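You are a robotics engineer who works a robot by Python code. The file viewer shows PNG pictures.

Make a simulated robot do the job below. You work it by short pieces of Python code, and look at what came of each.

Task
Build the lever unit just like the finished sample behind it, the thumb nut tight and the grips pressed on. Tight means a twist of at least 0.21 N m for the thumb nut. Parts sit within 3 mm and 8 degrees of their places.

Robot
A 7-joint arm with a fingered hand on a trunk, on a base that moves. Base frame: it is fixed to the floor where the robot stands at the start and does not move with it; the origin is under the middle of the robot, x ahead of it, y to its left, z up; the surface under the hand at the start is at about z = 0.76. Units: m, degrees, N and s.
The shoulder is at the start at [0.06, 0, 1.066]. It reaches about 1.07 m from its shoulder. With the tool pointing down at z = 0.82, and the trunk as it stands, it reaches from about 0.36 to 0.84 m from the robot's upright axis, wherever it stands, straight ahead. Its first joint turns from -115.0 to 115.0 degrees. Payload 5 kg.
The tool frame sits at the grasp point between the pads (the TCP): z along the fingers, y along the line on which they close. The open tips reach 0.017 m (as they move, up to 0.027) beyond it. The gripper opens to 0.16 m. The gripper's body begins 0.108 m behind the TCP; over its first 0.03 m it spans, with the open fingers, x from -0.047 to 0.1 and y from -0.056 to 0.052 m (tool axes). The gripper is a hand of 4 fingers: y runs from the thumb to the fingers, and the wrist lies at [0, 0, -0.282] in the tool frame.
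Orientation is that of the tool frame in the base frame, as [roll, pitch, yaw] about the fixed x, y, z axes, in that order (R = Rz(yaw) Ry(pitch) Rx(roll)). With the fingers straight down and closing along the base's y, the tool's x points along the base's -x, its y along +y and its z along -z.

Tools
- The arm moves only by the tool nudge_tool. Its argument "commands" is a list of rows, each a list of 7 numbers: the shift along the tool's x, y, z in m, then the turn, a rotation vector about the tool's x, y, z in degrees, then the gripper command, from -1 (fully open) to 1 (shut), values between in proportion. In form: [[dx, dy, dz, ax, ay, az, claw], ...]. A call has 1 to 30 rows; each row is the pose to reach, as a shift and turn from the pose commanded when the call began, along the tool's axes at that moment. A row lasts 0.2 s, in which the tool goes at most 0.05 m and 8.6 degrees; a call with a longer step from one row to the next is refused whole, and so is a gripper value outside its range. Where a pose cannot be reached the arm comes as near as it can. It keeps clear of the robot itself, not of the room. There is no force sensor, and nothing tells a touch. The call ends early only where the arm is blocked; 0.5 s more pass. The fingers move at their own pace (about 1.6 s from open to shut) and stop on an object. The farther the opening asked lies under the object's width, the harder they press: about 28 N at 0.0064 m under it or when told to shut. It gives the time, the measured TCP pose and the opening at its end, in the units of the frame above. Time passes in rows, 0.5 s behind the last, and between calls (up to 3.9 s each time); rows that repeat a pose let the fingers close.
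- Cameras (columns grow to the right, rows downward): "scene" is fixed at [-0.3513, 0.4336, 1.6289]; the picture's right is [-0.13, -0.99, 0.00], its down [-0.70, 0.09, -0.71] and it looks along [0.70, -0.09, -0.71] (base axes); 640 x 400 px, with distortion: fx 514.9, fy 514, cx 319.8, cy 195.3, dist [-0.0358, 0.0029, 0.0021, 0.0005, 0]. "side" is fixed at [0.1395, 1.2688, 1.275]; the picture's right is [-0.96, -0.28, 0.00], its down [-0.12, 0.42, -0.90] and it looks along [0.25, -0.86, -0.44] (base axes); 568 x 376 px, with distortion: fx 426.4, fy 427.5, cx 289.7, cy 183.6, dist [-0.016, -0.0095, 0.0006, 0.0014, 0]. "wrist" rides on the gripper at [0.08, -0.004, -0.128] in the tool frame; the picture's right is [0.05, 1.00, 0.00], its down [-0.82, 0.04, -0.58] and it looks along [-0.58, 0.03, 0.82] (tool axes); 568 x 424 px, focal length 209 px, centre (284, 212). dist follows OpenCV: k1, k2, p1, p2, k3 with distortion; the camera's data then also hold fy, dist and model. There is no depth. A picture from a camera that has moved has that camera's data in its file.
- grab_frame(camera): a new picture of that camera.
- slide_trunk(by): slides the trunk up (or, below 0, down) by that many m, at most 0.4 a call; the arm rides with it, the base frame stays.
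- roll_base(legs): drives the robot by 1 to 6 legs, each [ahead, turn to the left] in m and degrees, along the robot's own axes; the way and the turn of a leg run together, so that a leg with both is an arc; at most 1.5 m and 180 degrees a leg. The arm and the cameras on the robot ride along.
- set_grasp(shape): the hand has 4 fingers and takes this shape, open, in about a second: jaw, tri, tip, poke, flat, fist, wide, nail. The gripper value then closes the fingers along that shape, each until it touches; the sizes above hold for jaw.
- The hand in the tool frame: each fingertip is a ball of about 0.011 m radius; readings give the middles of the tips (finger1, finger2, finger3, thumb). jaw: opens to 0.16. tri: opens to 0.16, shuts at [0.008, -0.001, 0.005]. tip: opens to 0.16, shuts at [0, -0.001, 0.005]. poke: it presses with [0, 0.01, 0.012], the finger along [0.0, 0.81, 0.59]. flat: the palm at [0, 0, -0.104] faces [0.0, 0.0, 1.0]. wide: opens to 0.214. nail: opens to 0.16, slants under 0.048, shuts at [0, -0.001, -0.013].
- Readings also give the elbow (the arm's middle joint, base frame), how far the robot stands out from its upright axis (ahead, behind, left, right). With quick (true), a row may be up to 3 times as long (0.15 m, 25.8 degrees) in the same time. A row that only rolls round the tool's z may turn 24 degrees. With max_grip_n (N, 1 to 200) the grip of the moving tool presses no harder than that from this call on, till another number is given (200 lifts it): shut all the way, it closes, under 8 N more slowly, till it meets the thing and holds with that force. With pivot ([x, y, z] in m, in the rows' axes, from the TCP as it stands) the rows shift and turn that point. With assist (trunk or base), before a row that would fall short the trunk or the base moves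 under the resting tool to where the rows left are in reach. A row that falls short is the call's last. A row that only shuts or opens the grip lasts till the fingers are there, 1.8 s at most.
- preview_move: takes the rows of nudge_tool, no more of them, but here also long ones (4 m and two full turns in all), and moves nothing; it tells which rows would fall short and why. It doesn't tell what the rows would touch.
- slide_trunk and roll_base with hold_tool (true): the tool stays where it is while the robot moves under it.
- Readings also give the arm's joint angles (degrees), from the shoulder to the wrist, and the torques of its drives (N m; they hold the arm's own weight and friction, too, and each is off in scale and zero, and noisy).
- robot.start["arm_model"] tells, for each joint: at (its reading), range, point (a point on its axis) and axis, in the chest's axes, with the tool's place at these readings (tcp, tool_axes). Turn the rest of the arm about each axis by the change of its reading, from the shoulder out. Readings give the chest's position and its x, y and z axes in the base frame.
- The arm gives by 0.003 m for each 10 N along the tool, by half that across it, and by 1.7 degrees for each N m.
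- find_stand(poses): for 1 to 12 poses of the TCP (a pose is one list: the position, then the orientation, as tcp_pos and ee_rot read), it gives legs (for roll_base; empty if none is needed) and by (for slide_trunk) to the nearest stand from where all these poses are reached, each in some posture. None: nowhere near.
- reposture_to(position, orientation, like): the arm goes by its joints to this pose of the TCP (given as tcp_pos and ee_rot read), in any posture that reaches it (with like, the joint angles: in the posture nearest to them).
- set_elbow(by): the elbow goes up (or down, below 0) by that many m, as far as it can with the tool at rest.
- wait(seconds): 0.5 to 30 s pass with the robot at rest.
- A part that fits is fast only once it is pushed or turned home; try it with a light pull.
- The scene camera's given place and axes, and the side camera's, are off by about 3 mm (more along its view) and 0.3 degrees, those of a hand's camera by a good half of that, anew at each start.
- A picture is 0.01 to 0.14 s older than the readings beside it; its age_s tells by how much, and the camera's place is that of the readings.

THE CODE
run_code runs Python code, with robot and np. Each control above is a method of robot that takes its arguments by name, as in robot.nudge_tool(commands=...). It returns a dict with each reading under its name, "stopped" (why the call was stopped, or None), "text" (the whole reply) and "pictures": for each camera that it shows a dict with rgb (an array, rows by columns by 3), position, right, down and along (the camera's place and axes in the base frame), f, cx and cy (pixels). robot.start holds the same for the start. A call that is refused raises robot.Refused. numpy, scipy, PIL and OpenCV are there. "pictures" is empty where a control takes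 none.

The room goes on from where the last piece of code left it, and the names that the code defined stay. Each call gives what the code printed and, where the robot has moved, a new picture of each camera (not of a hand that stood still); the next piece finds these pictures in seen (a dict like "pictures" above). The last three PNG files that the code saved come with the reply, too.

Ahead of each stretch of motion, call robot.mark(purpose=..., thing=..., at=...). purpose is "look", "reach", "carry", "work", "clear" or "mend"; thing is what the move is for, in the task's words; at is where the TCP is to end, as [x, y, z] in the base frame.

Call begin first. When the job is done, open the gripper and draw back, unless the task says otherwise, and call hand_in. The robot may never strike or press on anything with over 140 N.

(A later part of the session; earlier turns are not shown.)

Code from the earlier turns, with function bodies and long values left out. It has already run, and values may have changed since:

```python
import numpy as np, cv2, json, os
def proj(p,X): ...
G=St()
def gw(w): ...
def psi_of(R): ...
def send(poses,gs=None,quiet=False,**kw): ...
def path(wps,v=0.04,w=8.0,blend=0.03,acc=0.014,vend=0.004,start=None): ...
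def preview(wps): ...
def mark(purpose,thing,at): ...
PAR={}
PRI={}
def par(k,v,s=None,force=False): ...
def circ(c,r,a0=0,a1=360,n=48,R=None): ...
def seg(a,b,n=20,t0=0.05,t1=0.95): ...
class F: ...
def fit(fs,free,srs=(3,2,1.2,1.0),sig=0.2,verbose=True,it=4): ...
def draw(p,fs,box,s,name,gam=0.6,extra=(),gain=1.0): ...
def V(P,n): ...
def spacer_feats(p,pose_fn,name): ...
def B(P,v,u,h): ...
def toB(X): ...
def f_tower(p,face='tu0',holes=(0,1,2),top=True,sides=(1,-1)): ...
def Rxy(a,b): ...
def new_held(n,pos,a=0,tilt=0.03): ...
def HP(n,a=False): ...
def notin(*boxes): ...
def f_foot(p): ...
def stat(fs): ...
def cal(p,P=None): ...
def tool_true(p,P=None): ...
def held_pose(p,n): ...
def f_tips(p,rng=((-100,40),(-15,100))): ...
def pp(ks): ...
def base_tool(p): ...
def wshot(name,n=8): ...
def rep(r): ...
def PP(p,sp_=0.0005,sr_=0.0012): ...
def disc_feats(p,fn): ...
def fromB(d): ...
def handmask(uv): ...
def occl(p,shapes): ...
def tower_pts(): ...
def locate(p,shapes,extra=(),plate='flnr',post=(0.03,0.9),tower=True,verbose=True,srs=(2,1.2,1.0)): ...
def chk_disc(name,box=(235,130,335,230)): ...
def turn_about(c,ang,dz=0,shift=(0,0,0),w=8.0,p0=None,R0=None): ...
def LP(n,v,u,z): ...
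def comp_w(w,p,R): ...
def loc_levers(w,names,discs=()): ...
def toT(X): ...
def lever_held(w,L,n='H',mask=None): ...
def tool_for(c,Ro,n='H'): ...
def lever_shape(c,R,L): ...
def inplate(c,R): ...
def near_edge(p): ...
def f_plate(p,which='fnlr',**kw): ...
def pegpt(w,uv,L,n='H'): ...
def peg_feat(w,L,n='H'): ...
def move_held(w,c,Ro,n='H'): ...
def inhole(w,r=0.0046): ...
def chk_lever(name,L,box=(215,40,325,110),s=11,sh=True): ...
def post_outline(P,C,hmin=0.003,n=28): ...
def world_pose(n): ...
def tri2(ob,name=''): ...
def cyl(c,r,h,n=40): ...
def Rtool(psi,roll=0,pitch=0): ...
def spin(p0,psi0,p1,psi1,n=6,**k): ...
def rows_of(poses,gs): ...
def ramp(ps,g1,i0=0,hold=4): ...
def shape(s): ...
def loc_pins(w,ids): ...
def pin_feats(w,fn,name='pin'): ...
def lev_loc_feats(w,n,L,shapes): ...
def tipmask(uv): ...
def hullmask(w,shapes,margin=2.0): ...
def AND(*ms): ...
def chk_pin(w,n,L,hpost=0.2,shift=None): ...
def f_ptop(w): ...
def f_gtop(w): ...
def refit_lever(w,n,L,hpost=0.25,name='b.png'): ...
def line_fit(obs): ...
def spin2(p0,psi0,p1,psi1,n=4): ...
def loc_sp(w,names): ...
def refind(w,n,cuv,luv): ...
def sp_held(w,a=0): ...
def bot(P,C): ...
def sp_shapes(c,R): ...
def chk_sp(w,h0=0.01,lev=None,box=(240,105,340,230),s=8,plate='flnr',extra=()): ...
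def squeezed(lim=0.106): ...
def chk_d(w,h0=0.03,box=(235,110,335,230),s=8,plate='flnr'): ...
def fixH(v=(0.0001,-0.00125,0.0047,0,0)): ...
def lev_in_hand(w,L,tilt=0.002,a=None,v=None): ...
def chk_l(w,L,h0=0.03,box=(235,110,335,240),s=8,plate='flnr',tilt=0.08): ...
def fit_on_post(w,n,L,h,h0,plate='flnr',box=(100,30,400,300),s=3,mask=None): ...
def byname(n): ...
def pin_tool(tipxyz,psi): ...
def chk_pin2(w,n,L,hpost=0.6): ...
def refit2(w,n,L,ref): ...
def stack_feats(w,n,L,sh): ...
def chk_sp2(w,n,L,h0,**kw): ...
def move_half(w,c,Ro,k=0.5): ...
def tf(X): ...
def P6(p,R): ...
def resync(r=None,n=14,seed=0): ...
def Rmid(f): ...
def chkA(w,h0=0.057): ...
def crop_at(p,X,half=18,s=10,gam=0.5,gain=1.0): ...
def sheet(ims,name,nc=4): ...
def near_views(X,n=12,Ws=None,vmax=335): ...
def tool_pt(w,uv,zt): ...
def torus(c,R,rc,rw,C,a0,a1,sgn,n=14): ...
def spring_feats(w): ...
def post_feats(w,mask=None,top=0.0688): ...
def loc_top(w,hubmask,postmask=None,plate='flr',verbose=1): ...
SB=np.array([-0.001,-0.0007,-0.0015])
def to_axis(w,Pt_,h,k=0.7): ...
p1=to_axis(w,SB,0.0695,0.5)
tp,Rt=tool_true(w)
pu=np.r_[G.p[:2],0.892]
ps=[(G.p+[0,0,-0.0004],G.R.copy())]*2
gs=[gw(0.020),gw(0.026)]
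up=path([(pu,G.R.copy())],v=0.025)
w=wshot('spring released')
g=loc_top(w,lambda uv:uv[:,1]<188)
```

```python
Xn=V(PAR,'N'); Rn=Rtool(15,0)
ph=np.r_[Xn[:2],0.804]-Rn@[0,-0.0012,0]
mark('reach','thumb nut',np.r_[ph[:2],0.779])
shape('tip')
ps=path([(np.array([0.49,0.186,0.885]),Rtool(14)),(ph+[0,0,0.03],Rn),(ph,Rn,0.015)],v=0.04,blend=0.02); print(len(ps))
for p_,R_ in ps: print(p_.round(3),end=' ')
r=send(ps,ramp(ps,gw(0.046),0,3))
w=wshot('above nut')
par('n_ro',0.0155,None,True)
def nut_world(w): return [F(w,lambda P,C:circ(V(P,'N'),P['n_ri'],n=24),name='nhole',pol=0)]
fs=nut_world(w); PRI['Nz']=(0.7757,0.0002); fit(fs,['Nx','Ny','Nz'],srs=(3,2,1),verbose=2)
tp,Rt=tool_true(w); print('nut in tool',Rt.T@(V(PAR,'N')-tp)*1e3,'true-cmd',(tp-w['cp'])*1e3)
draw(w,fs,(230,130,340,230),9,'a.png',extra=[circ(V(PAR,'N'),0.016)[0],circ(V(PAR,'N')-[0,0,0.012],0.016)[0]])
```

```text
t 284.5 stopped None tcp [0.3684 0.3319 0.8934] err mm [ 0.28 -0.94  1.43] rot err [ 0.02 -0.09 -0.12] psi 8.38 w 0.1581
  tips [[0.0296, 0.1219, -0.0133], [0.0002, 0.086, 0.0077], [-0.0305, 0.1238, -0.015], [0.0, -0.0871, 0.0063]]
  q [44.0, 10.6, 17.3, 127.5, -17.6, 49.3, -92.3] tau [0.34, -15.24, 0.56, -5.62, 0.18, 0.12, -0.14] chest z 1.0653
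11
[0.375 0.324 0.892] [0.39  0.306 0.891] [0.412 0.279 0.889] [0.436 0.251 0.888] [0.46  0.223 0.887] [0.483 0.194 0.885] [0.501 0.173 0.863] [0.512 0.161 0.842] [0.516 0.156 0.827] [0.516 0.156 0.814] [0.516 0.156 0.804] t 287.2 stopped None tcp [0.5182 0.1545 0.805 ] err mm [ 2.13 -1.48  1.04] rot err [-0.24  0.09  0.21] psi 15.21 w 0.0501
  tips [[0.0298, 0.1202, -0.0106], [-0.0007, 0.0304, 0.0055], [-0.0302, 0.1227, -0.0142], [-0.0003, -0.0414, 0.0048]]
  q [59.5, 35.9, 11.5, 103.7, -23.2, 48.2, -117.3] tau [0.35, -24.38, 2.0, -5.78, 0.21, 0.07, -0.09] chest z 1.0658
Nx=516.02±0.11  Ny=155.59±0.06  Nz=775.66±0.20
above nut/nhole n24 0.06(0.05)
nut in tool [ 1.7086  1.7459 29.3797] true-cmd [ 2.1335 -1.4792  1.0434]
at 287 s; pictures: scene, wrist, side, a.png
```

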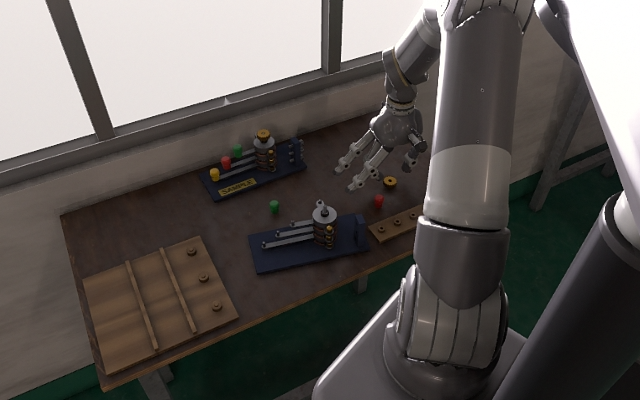

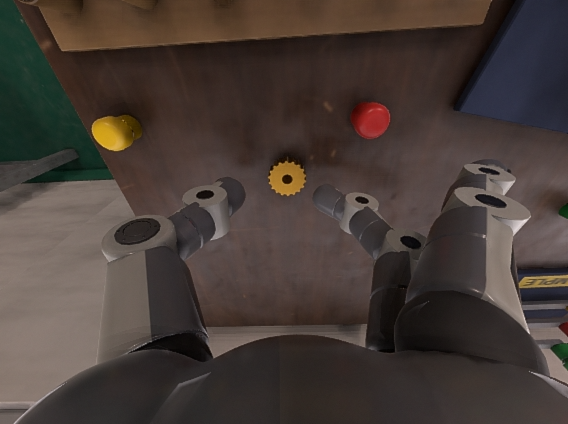

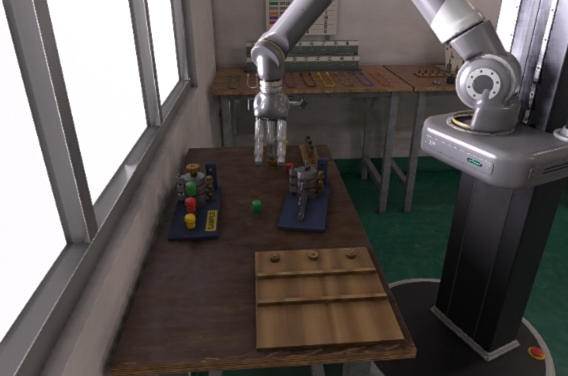

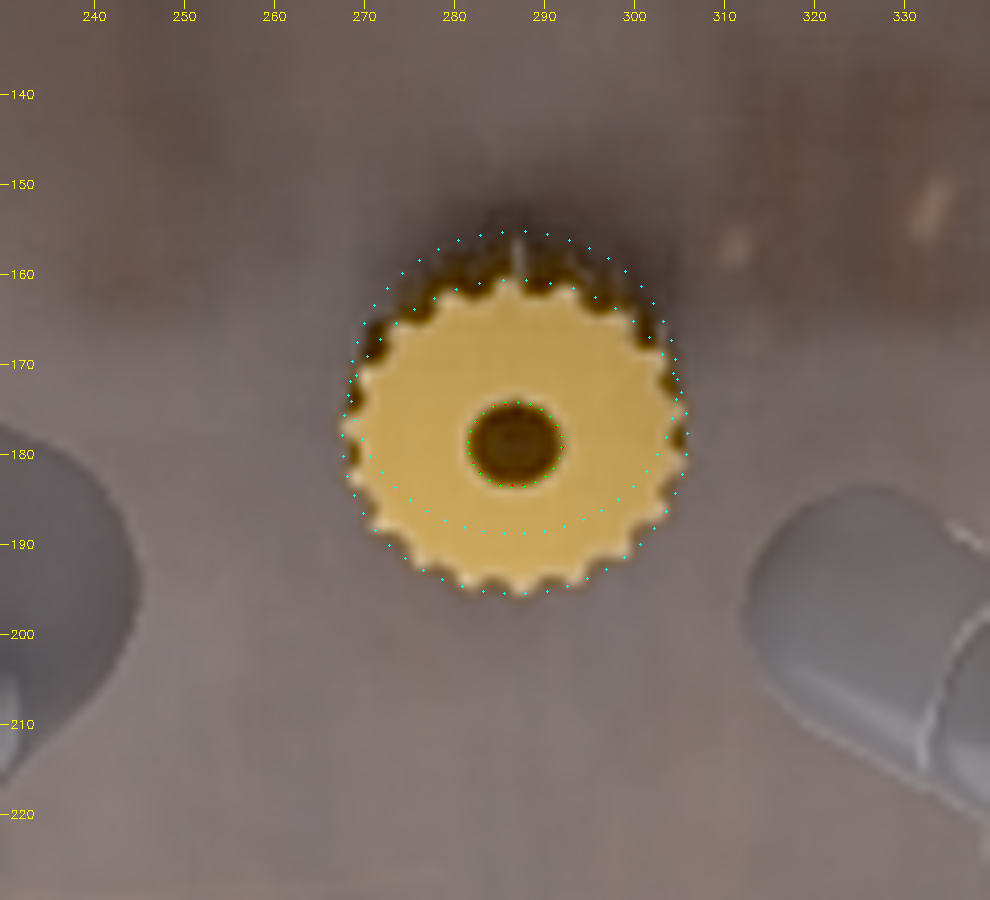

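```python
Xn=V(PAR,'N'); off=tp-w['cp']
pc=np.r_[Xn[:2],0.7788]-Rn@[0,-0.0012,0]-0.55*off
mark('reach','thumb nut',pc)
r=send(path([(pc,Rn)],v=0.015,vend=0.003))
w=wshot('at nut')
def nut_held(w,teeth=True):
    hp=held_pose(w,'H')
    def hole(P,C): c,R=hp(P); return circ(c,P['n_ri'],n=24,R=R)
    return [F(w,hole,name='nhole',pol=0)]
tp,Rt=tool_true(w); c=Rt.T@(Xn-tp); print('nut in tool',c*1e3,'true-cmd',(tp-w['cp'])*1e3)
new_held('H',c,0,0.002); PRI['Hz']=(c[2],0.0004)
fs=nut_held(w); fit(fs,['Hx','Hy','Hz'],srs=(3,2,1),verbose=2)
c,R=held_pose(w,'H')(PAR)
draw(w,fs,(230,150,340,240),9,'a.png',extra=[circ(c,0.016)[0],circ(c-[0,0,0.012],0.016)[0]])
```

```text
t 288.3 stopped None tcp [0.5166 0.1573 0.7798] err mm [ 2.08 -0.22  1.52] rot err [-0.18  0.08 -0.01] psi 14.99 w 0.0462
  tips [[0.0297, 0.1209, -0.012], [0.0004, 0.0339, 0.0058], [-0.03, 0.1237, -0.0139], [0.001, -0.0354, 0.0038]]
  q [58.8, 38.4, 11.0, 104.3, -23.0, 44.6, -115.3] tau [0.39, -25.08, 1.81, -4.96, 0.24, 0.08, -0.12] chest z 1.0658
nut in tool [ 1.0229 -1.5219  4.0947] true-cmd [ 2.0842 -0.2248  1.5242]
Hx=0.25±0.23  Hy=-2.33±0.05  Hz=3.91±0.37
at nut/nhole n24 0.05(-0.05)
at 288 s; pictures: scene, wrist, side, a.png
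```

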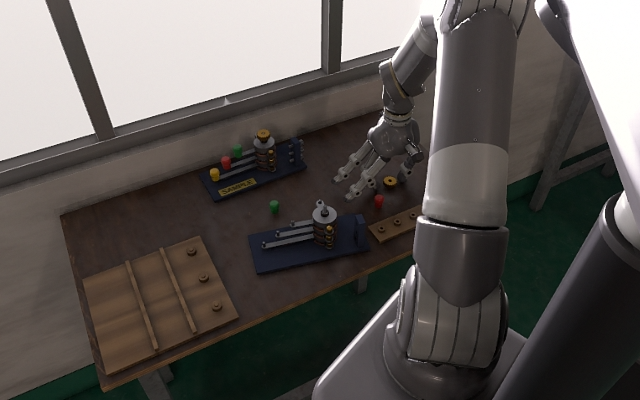

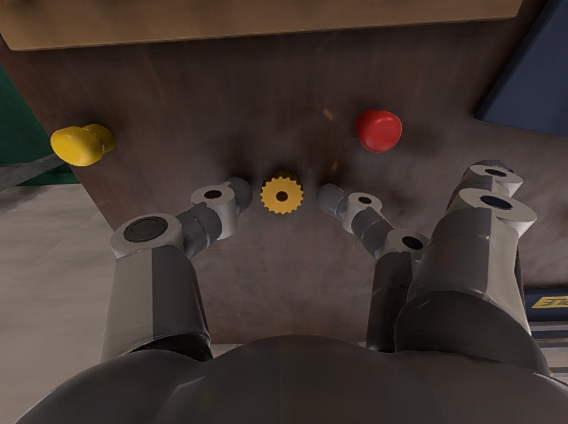

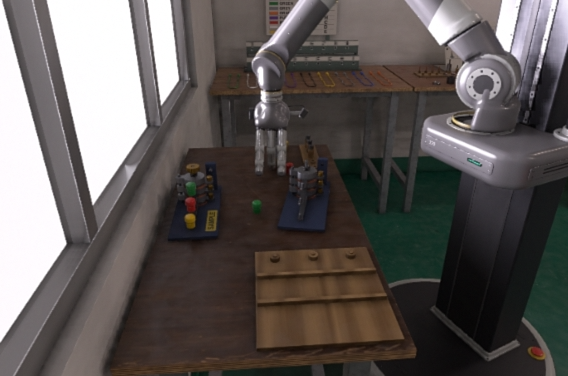

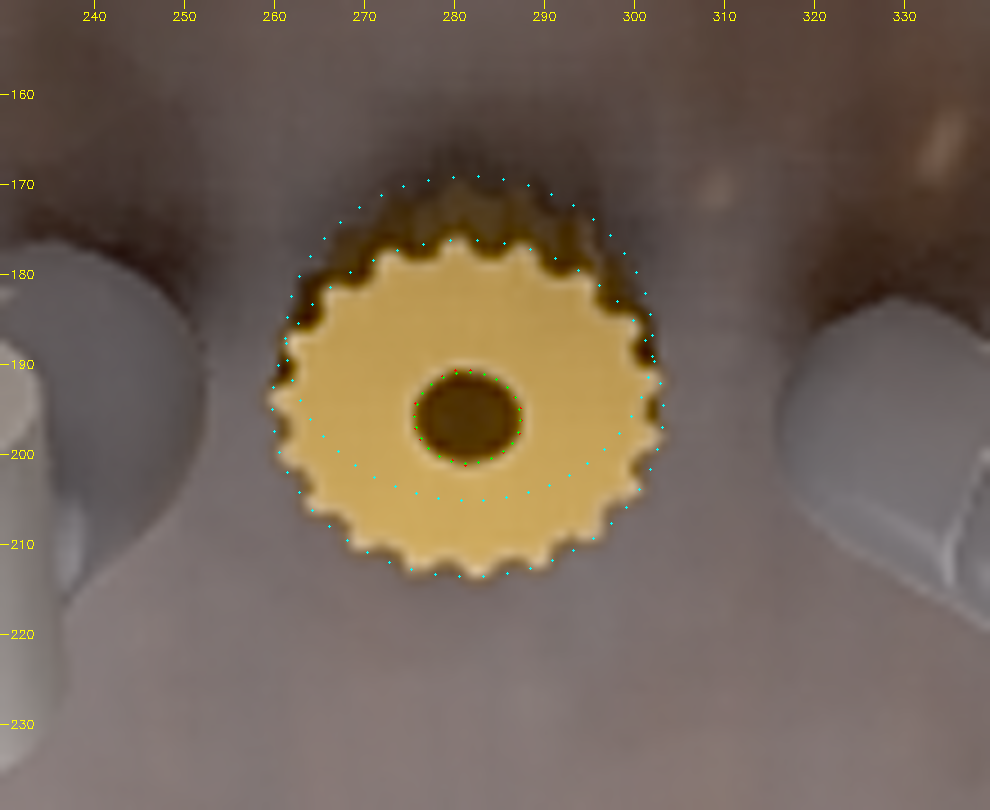

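```python
pc2=G.p+G.R@[0,-0.0012,0]+[0,0,-0.0007]
r=send([(pc2,G.R.copy())]*8,1,max_grip_n=14)
print(squeezed(0.107))
if squeezed(0.109):
    mark('carry','thumb nut',B(PAR,0,0,0.114))
    r=send(path([(G.p+[0,0,0.035],G.R.copy())],v=0.015))
w=wshot('lift nut')
new_held('H',[0,-0.001,0.0035],0,0.002); PRI['Hz']=(0.0035,0.0006)
fs=nut_held(w); fit(fs,['Hx','Hy','Hz'],srs=(3,2,1),verbose=2)
c,R=held_pose(w,'H')(PAR)
draw(w,fs,(240,155,330,235),11,'a.png',extra=[circ(c,0.016)[0],circ(c-[0,0,0.012],0.016)[0]])
```

```text
t 290.4 stopped None tcp [0.516  0.1558 0.7791] err mm [ 1.13 -0.64  1.55] rot err [-0.39 -0.06  0.05] psi 15.05 w 0.0283
  tips [[0.03, 0.1071, -0.0019], [0.0007, 0.024, 0.006], [-0.0306, 0.1013, 0.0015], [-0.0001, -0.0257, 0.0043]]
  q [58.9, 38.4, 11.0, 104.5, -23.0, 44.4, -115.2] tau [-0.43, -22.91, 1.42, -4.58, 0.17, 0.17, -0.07] chest z 1.0658
True
t 291.5 stopped None tcp [0.516  0.1555 0.8144] err mm [ 1.14 -0.87  1.86] rot err [-0.22  0.01  0.11] psi 15.11 w 0.0272
  tips [[0.0302, 0.1035, 0.0014], [-0.0001, 0.0235, 0.0062], [-0.0308, 0.0954, 0.004], [-0.0001, -0.0257, 0.0043]]
  q [59.6, 34.7, 11.8, 104.3, -23.2, 49.0, -117.6] tau [-0.26, -24.01, 1.48, -6.16, 0.02, 0.25, -0.07] chest z 1.0658
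Hx=0.10±0.31  Hy=-0.23±0.05  Hz=3.54±0.51
lift nut/nhole n24 0.04(-0.01)
at 291 s; pictures: scene, wrist, side, a.png
```

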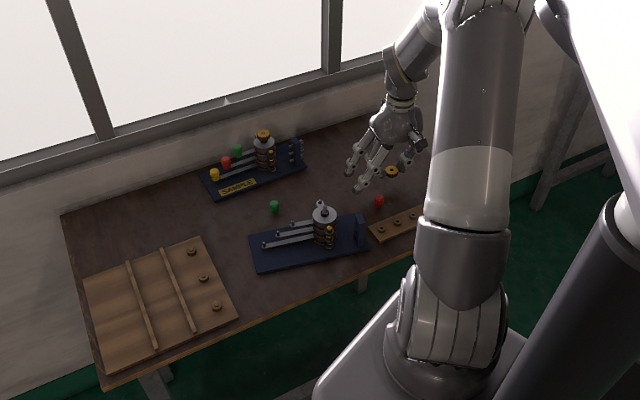

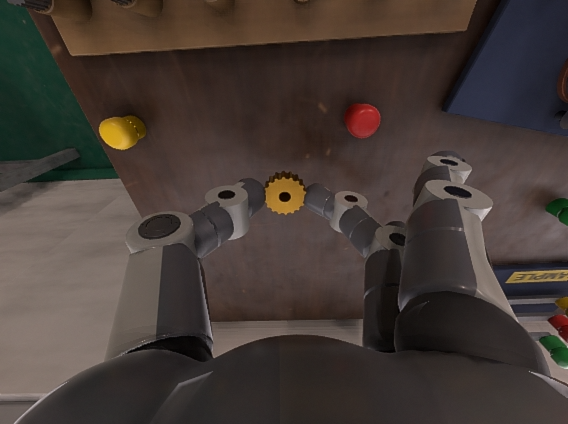

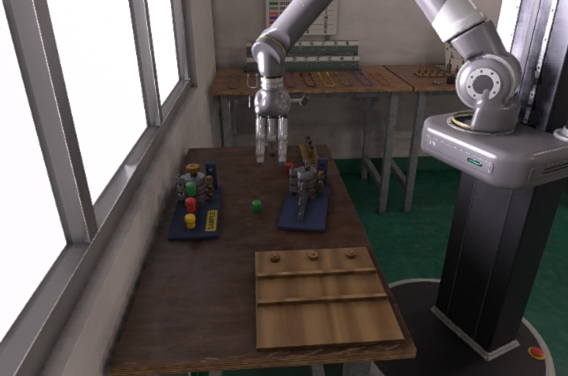

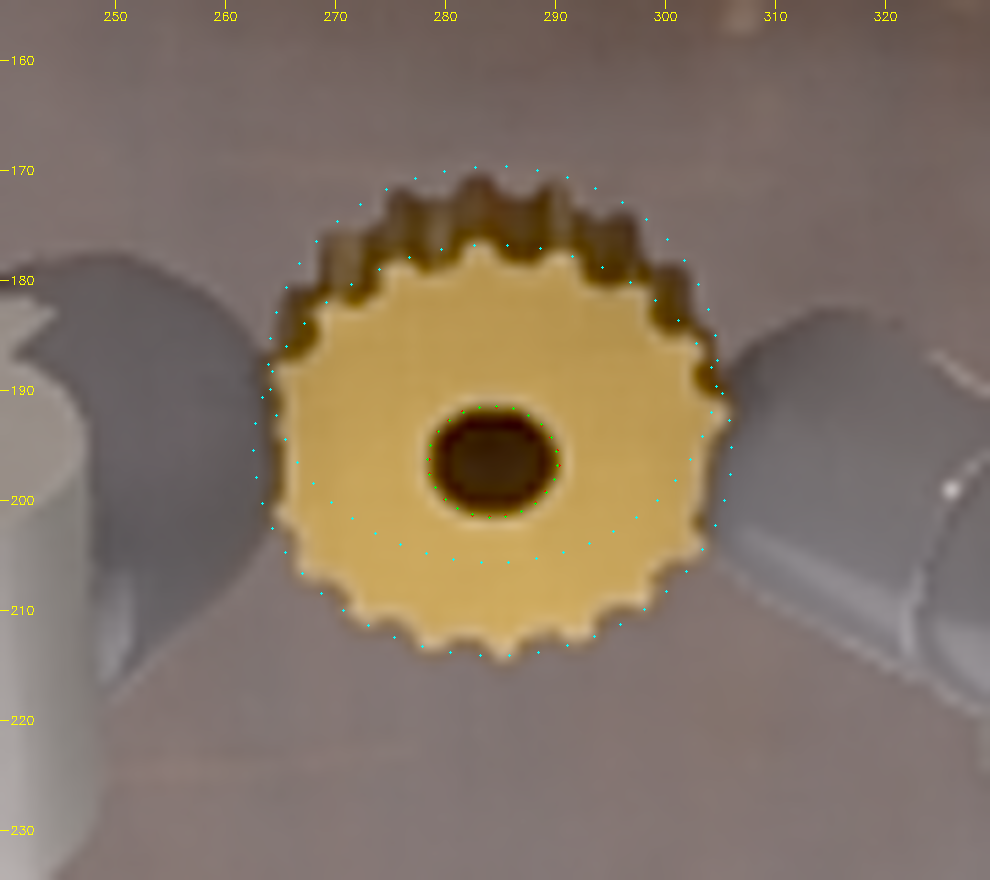

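```python
NH=V(PAR,'H').copy()
Rq=Rtool(84,0); pt=B(PAR,0,0,0.1165)-Rq@NH
wps=[(np.array([0.495,0.18,0.89]),Rtool(35)),(pt+[0.014,-0.016,0.014],Rtool(80)),(pt,Rq,0.01)]
r=preview(wps)
ps=path(wps,v=0.04,blend=0.02); print(len(ps))
for p_,R_ in ps: print((toB(p_)*1e3).round(1),round(psi_of(R_),1))
```

```text
every row is in reach
fingertips at the last pose, as now bent (base frame): [[0.264, 0.313, 0.888], [0.347, 0.334, 0.884], [0.278, 0.371, 0.886], [0.395, 0.329, 0.886]]
13
[ 115.7 -191.8   51.8] 17.5
[ 111.6 -185.2   71.3] 22.5
[ 105.7 -175.5   99.7] 29.8
[  96.2 -159.9  120. ] 37.5
[  81.  -134.4  123. ] 45.2
[  65.5 -108.6  125.4] 52.9
[ 50.1 -82.7 127.9] 60.6
[ 34.7 -56.9 130.3] 68.3
[ 21.3 -34.4 132.5] 75.0
[ 12.7 -20.3 132.6] 79.1
[  7.9 -12.5 129.9] 81.2
[  3.6  -5.7 124.6] 82.7
[ -0.2   0.2 120. ] 84.0
at 291 s; pictures: scene, wrist, side
```

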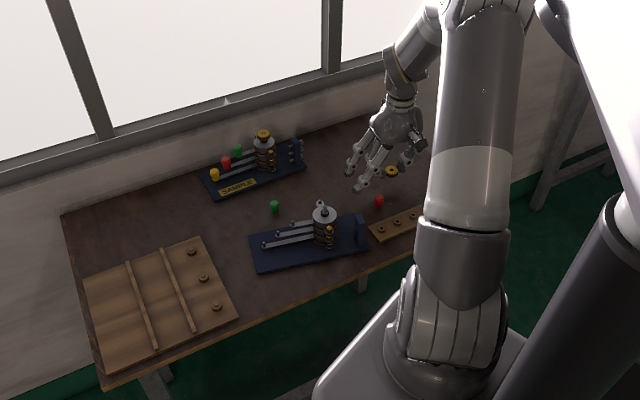

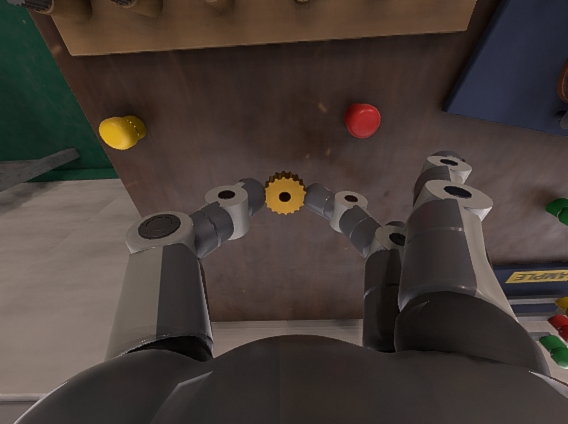

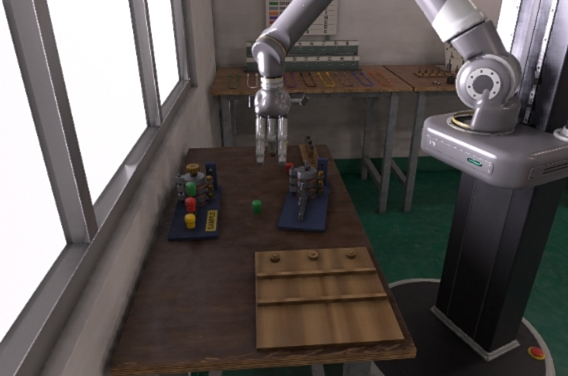

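```python
r=send(ps)
w=wshot('nut over post')
fs=nut_held(w); fit(fs,['Hx','Hy','Hz'],srs=(3,2,1),verbose=2)
def nutmask(w):
    c,R=held_pose(w,'H')(PAR); return occl(w,[np.vstack([circ(c,0.0165)[0],circ(c-R[:,2]*0.011,0.0165)[0]])])
def loc_top2(w,hubmask,verbose=1,plate='flrn'):
    ks=PP(w,0.0015,0.0012); PRI[w['name']+'_dz']=(0,0.0007)
    g=f_plate(w,plate); m=occl(w,[tower_pts(),np.vstack(cyl(B(PAR,0,0,0.069),0.03,0.069)),np.vstack(cyl(B(PAR,-0.035,0,0.066),0.009,0.066)),np.vstack(cyl(B(PAR,0.035,0,0.077),0.008,0.077))])
    for f in g: f.mask=m; f.w=0.3
    t=f_tower(w,holes=(),top=True,sides=())
    for k in(1,-1): t.append(F(w,(lambda P,C,k=k:seg(B(P,P['tv']+k*P['tw'],P['tu0'],P['th']),B(P,P['tv']+k*P['tw'],P['tu1'],P['th']),6,0.15,0.85)),name='ttopv%d'%k))
    for f in t: f.w=0.6; f.mask=handmask
    s=spacer_feats(w,world_pose('A'),'A'); s=[s[0],s[3]]
    for f in s: f.mask=hubmask
    g+=t+s
    fit(g,ks,srs=(3,2,1.2,1),verbose=verbose); 
    if verbose: stat(g); print('true-cmd',(tool_true(w)[0]-w['cp'])*1e3)
    return g
g=loc_top2(w,nutmask(w))
c,R=held_pose(w,'H')(PAR); print('nut top',toB(c)*1e3,'bottom',toB(c-0.016*R[:,2])*1e3)
draw(w,g+fs,(170,40,400,240),5,'a.png',extra=[circ(B(PAR,0,0,0.095),0.0033)[0]])
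```

```text
t 294.5 stopped None tcp [0.3688 0.3323 0.8891] err mm [-0.68  0.26 -1.21] rot err [-0.22 -0.1   0.18] psi 84.18 w 0.0276
  tips [[0.0302, 0.1035, 0.0014], [-0.0001, 0.0235, 0.0062], [-0.0308, 0.0954, 0.004], [-0.0001, -0.0257, 0.0043]]
  q [58.2, 12.8, 33.2, 127.5, -23.7, 49.2, -162.3] tau [0.63, -14.25, 1.64, -5.58, 0.2, 0.08, -0.07] chest z 1.0658
Hx=-0.29±0.32  Hy=-0.12±0.05  Hz=4.03±0.53
nut over post/nhole n24 0.10(0.09)
nut over post_dx=0.49±0.08  nut over post_dy=-0.24±0.08  nut over post_dz=-0.38±0.22  nut over post_rx=-0.35±1.04  nut over post_ry=0.59±1.04  nut over post_rz=-1.56±0.84
nut over post/plf n12 0.09(-0.06); nut over post/pll n0 0.00(0.00); nut over post/plr n20 0.30(0.18); nut over post/pln n18 0.27(-0.27); nut over post/ttoptu0 n10 0.11(0.02); nut over post/ttoptu1 n10 0.08(-0.01); nut over post/ttopv1 n6 0.92(0.92); nut over post/ttopv-1 n6 0.10(0.07); nut over post/Ahub n24 0.17(-0.09); nut over post/Alug n2 0.32(0.05)
true-cmd [-0.1907  0.021  -1.5929]
nut top [ -0.1916   0.4368 114.4219] bottom [-0.1824  0.367  98.422 ]
at 295 s; pictures: scene, wrist, side, a.png
```

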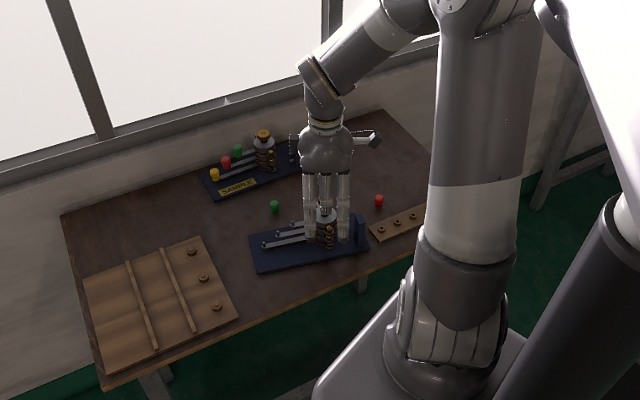

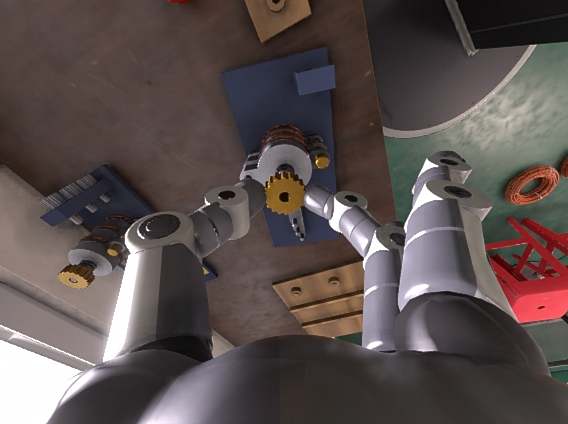

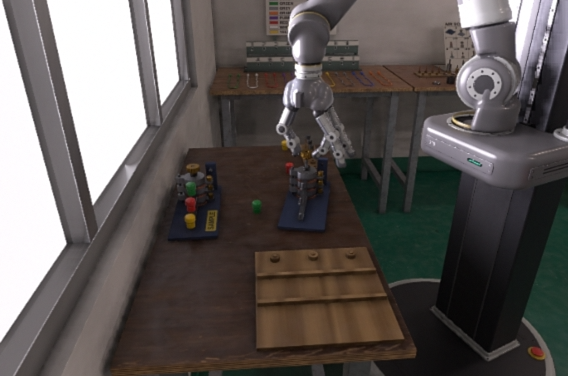

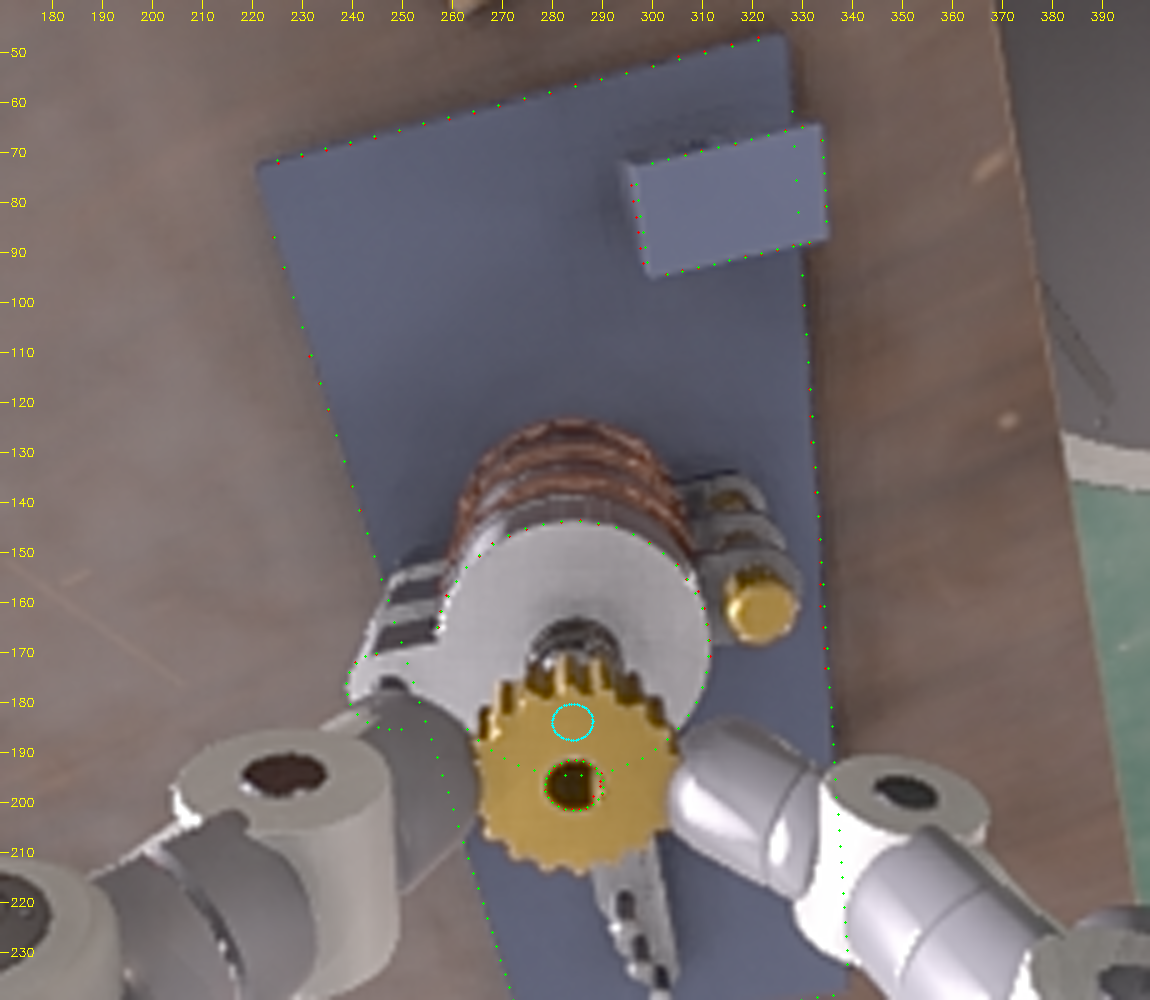

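```python
def nut_chk(w,box=(230,110,345,230),s=8,verbose=1):
    PRI['Hz']=(PAR['Hz'],0.001)
    fs=nut_held(w); fit(fs,['Hx','Hy','Hz'],srs=(3,2,1),verbose=verbose)
    g=loc_top2(w,nutmask(w),verbose=verbose)
    c,R=held_pose(w,'H')(PAR); print('nut top',(toB(c)*1e3).round(2),'bottom',(toB(c-0.016*R[:,2])*1e3).round(2))
    draw(w,g+fs,box,s,'a.png',extra=[circ(B(PAR,0,0,0.095),0.0033)[0],circ(c,0.016)[0]]); return g+fs
NH=np.array([0.0,-0.0002,0.0036])
p1=to_axis(w,NH,0.1085,0.6); print((p1-G.p)*1e3)
r=send(path([(p1,G.R.copy(),0.002)],v=0.002,blend=0,vend=0.001))
w=wshot('nut at tip'); nut_chk(w)
```

```text
[ 0.1235 -0.0659 -6.3497]
t 295.7 stopped None tcp [0.3696 0.3326 0.8833] err mm [ 0.02  0.65 -0.69] rot err [-0.19 -0.02  0.03] psi 84.03 w 0.0276
  tips [[0.0302, 0.1035, 0.0014], [-0.0001, 0.0235, 0.0062], [-0.0308, 0.0954, 0.004], [-0.0001, -0.0257, 0.0043]]
  q [57.9, 13.6, 32.9, 127.6, -24.0, 48.3, -161.5] tau [-0.18, -13.88, 1.2, -5.89, 0.0, 0.12, -0.08] chest z 1.0658
Hx=-0.87±0.45  Hy=-0.11±0.06  Hz=5.00±0.74
nut at tip_dx=0.23±0.07  nut at tip_dy=-0.62±0.07  nut at tip_dz=-0.24±0.21  nut at tip_rx=-0.21±1.04  nut at tip_ry=0.13±1.04  nut at tip_rz=-0.76±0.85
nut at tip/plf n12 0.13(0.12); nut at tip/pll n0 0.00(0.00); nut at tip/plr n20 0.24(0.12); nut at tip/pln n16 0.24(-0.24); nut at tip/ttoptu0 n10 0.09(0.07); nut at tip/ttoptu1 n10 0.08(-0.02); nut at tip/ttopv1 n6 1.12(1.12); nut at tip/ttopv-1 n6 0.12(0.01); nut at tip/Ahub n24 0.12(-0.06); nut at tip/Alug n1 0.21(0.21)
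true-cmd [ 0.2479  0.0357 -0.9251]
nut top [  0.49   0.87 107.77] bottom [ 0.48  0.81 91.77]
at 296 s; pictures: scene, wrist, side, a.png
```

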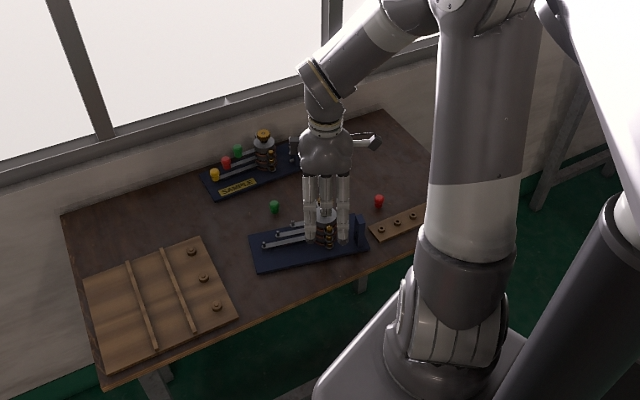

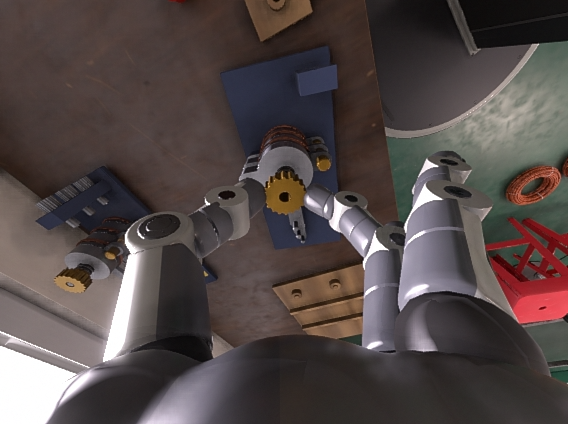

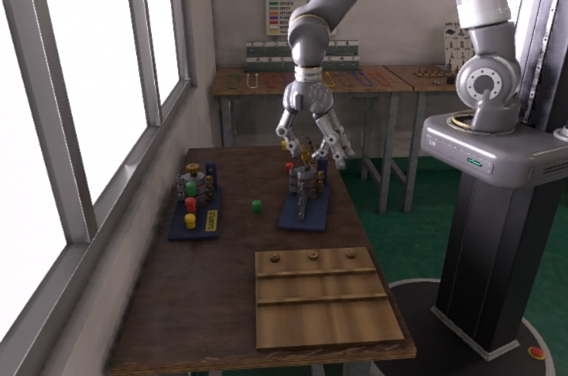

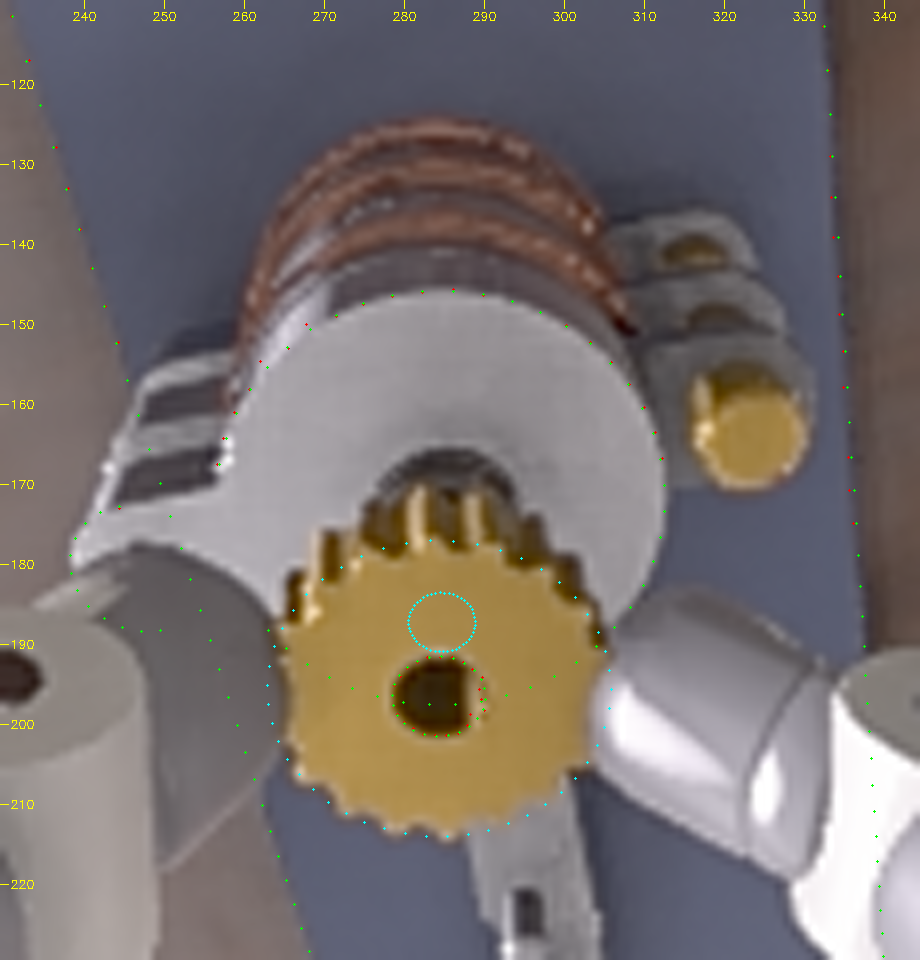

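```python
p1=G.p+[-0.0002,-0.0002,-0.004]
r=send(path([(p1,G.R.copy(),0.002)],v=0.002,blend=0,vend=0.001))
w=wshot('nut on 1'); PAR['Hz']=0.0036; nut_chk(w)
print(proj(cal(w),[held_pose(w,'H')(PAR)[0]]))
```

```text
t 296.8 stopped None tcp [0.3687 0.3327 0.8811] err mm [-0.65  0.9   1.17] rot err [-0.03 -0.01  0.13] psi 84.13 w 0.0276
  tips [[0.0302, 0.1035, 0.0014], [-0.0001, 0.0235, 0.0062], [-0.0308, 0.0954, 0.004], [-0.0001, -0.0257, 0.0043]]
  q [57.8, 13.9, 32.8, 127.9, -24.1, 47.6, -161.0] tau [-0.03, -14.65, 1.47, -5.43, -0.07, 0.35, -0.07] chest z 1.0658
Hx=-0.32±0.45  Hy=-0.14±0.06  Hz=4.13±0.75
nut on 1_dx=0.15±0.07  nut on 1_dy=-0.70±0.07  nut on 1_dz=-1.37±0.22  nut on 1_rx=-0.42±1.05  nut on 1_ry=0.28±1.03  nut on 1_rz=-1.21±0.87
nut on 1/plf n13 0.08(-0.04); nut on 1/pll n0 0.00(0.00); nut on 1/plr n20 0.41(0.33); nut on 1/pln n17 0.25(-0.20); nut on 1/ttoptu0 n10 0.14(0.01); nut on 1/ttoptu1 n10 0.14(-0.08); nut on 1/ttopv1 n6 1.07(1.07); nut on 1/ttopv-1 n6 0.06(-0.02); nut on 1/Ahub n22 0.18(-0.06); nut on 1/Alug n0 0.00(0.00)
true-cmd [-0.5008  0.1942 -0.1962]
nut top [ -0.56   0.44 105.36] bottom [-0.57  0.42 89.36]
[[284.3884 196.628 ]]
at 297 s; pictures: scene, wrist, side, a.png
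```

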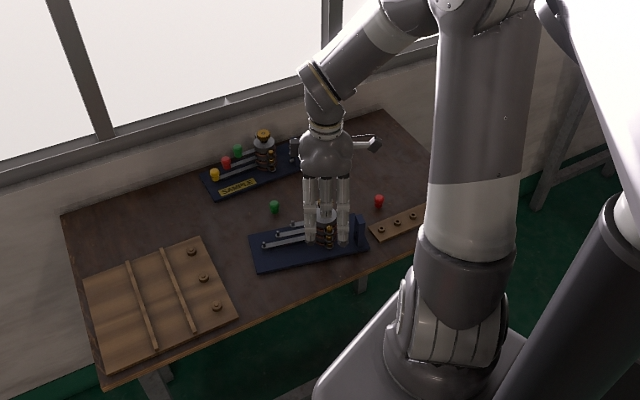

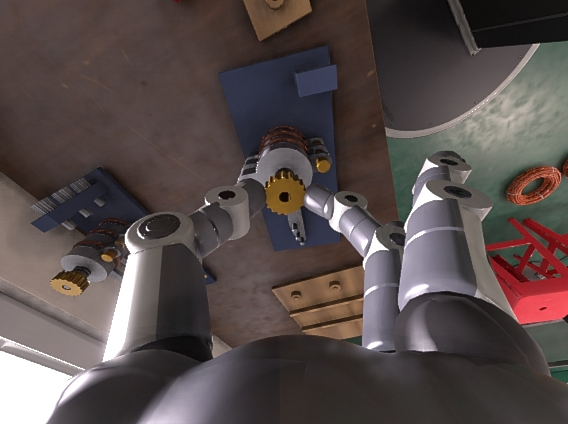

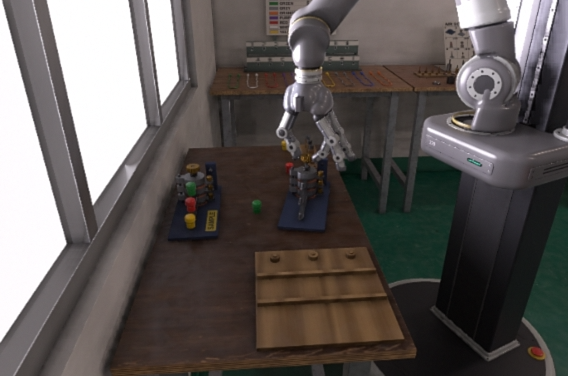

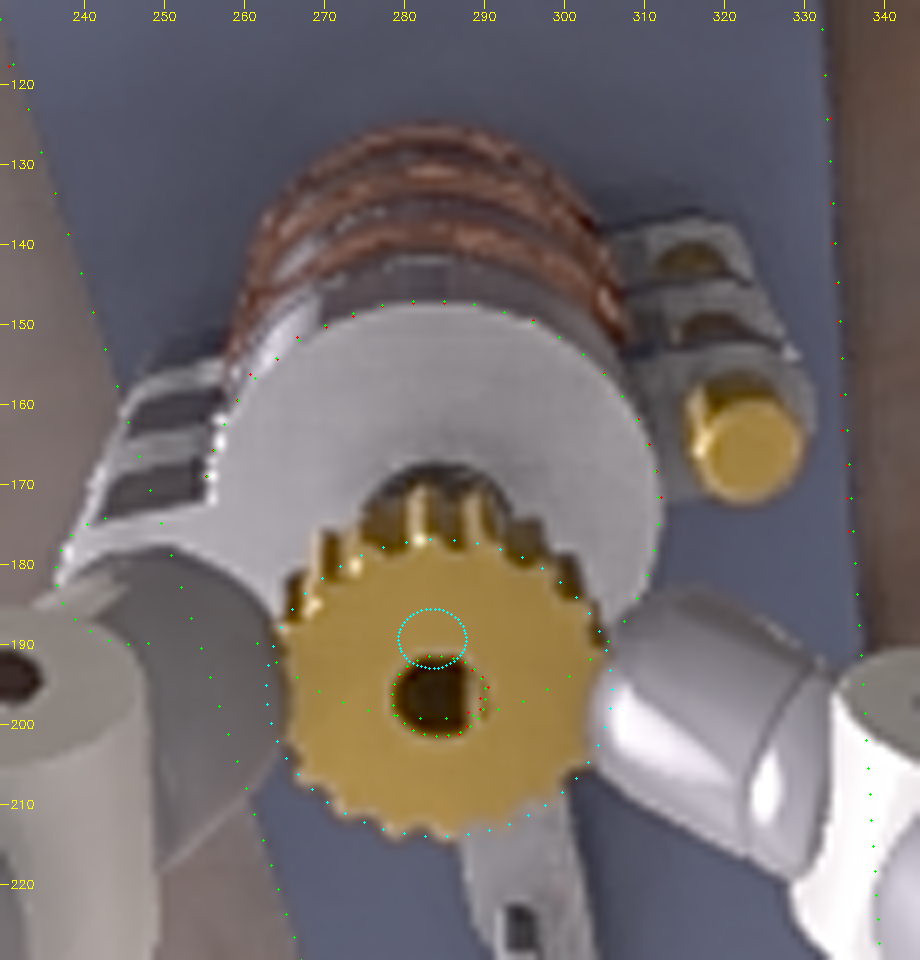

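```python
p1=G.p+[0.0002,-0.0001,-0.004]
r=send(path([(p1,G.R.copy(),0.002)],v=0.002,blend=0,vend=0.001))
w=wshot('nut on 2'); PAR['Hz']=0.0036; nut_chk(w)
print(proj(cal(w),[held_pose(w,'H')(PAR)[0]]))
```

```text
t 297.6 stopped None tcp [0.3689 0.3321 0.8762] err mm [-0.68  0.46  0.23] rot err [-0.22 -0.02  0.  ] psi 84.00 w 0.0276
  tips [[0.0302, 0.1035, 0.0014], [-0.0001, 0.0235, 0.0062], [-0.0308, 0.0954, 0.004], [-0.0001, -0.0257, 0.0043]]
  q [57.6, 14.4, 32.5, 128.1, -24.4, 47.0, -160.4] tau [0.04, -14.45, 0.94, -5.12, -0.16, 0.19, -0.09] chest z 1.0658
Hx=0.10±0.44  Hy=-0.07±0.05  Hz=3.36±0.73
nut on 2_dx=0.20±0.07  nut on 2_dy=-0.04±0.06  nut on 2_dz=-0.50±0.20  nut on 2_rx=0.38±1.02  nut on 2_ry=0.17±1.03  nut on 2_rz=-0.47±0.85
nut on 2/plf n13 0.18(0.00); nut on 2/pll n0 0.00(0.00); nut on 2/plr n20 0.22(-0.06); nut on 2/pln n17 0.33(-0.13); nut on 2/ttoptu0 n10 0.15(0.11); nut on 2/ttoptu1 n10 0.10(-0.04); nut on 2/ttopv1 n6 1.01(1.01); nut on 2/ttopv-1 n6 0.13(-0.02); nut on 2/Ahub n23 0.14(-0.09); nut on 2/Alug n0 0.00(0.00)
true-cmd [-0.4793  0.4135 -0.2732]
nut top [ -0.5    0.13 102.06] bottom [-0.51  0.07 86.06]
[[284.5162 196.6896]]
at 298 s; pictures: scene, wrist, side, a.png
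```

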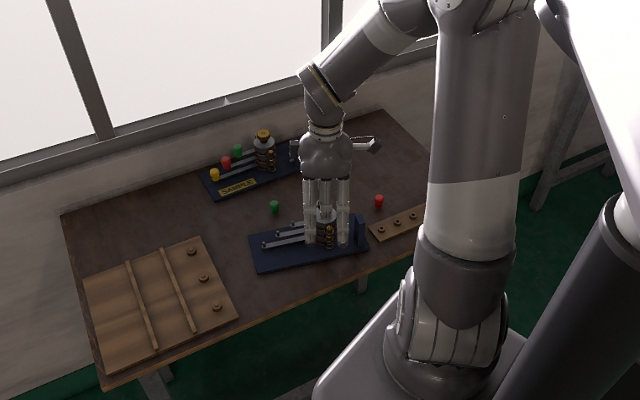

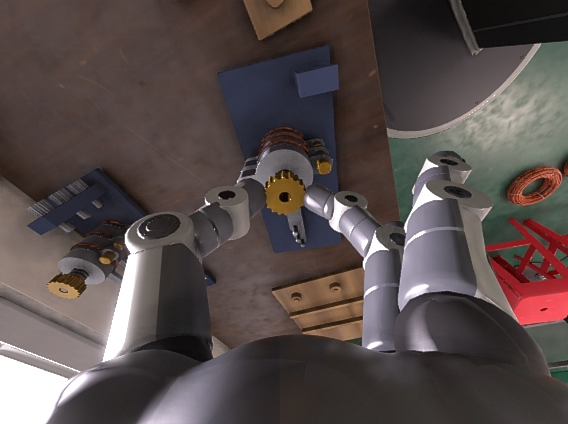

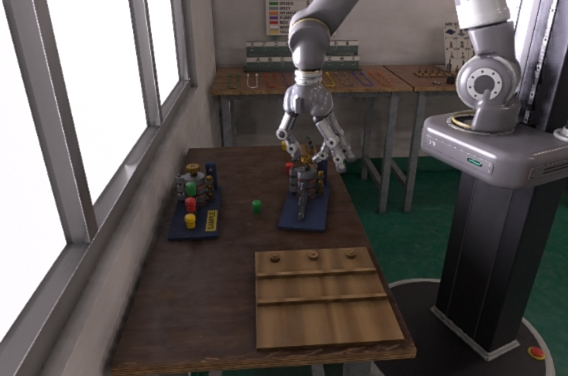

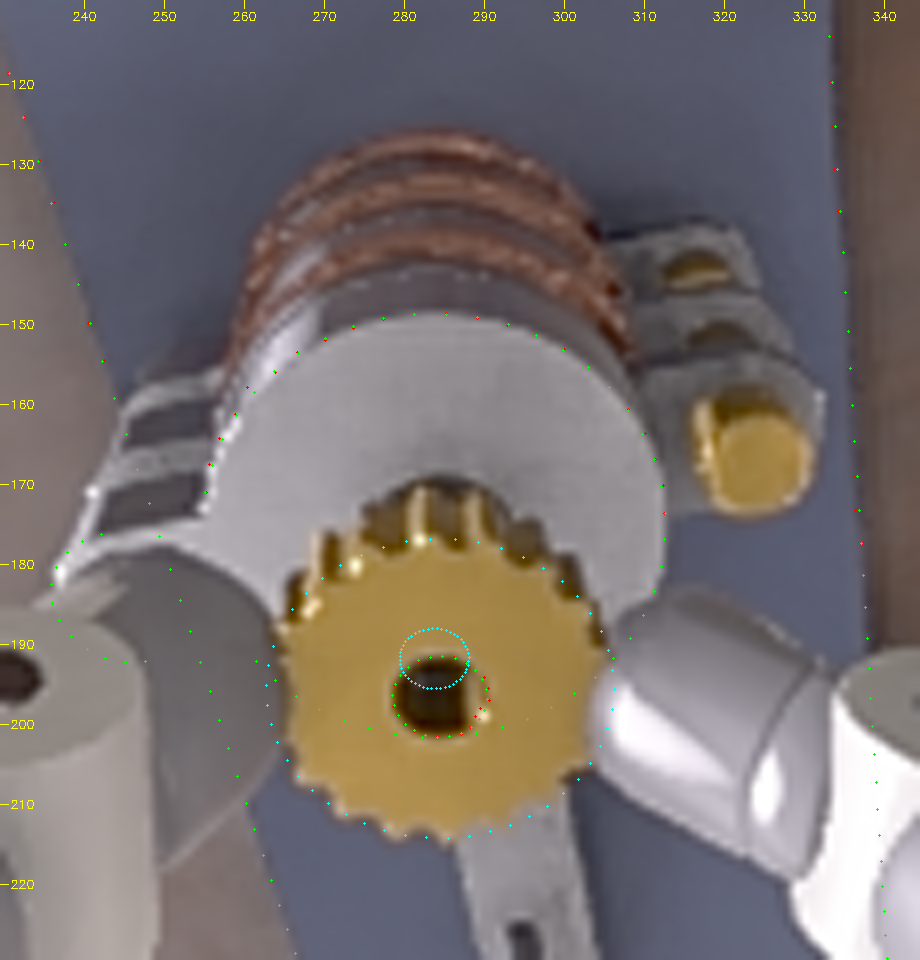

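```python
Xsn=np.array([0.620,0.4445,0.866])
names=['A over post','A released','spring released','nut over post','nut on 2','start']
sheet([crop_at(byname(n),Xsn,24,10,0.6,1.0) for n in names],'a.png',3)
```

```text
at 298 s; pictures: a.png
```

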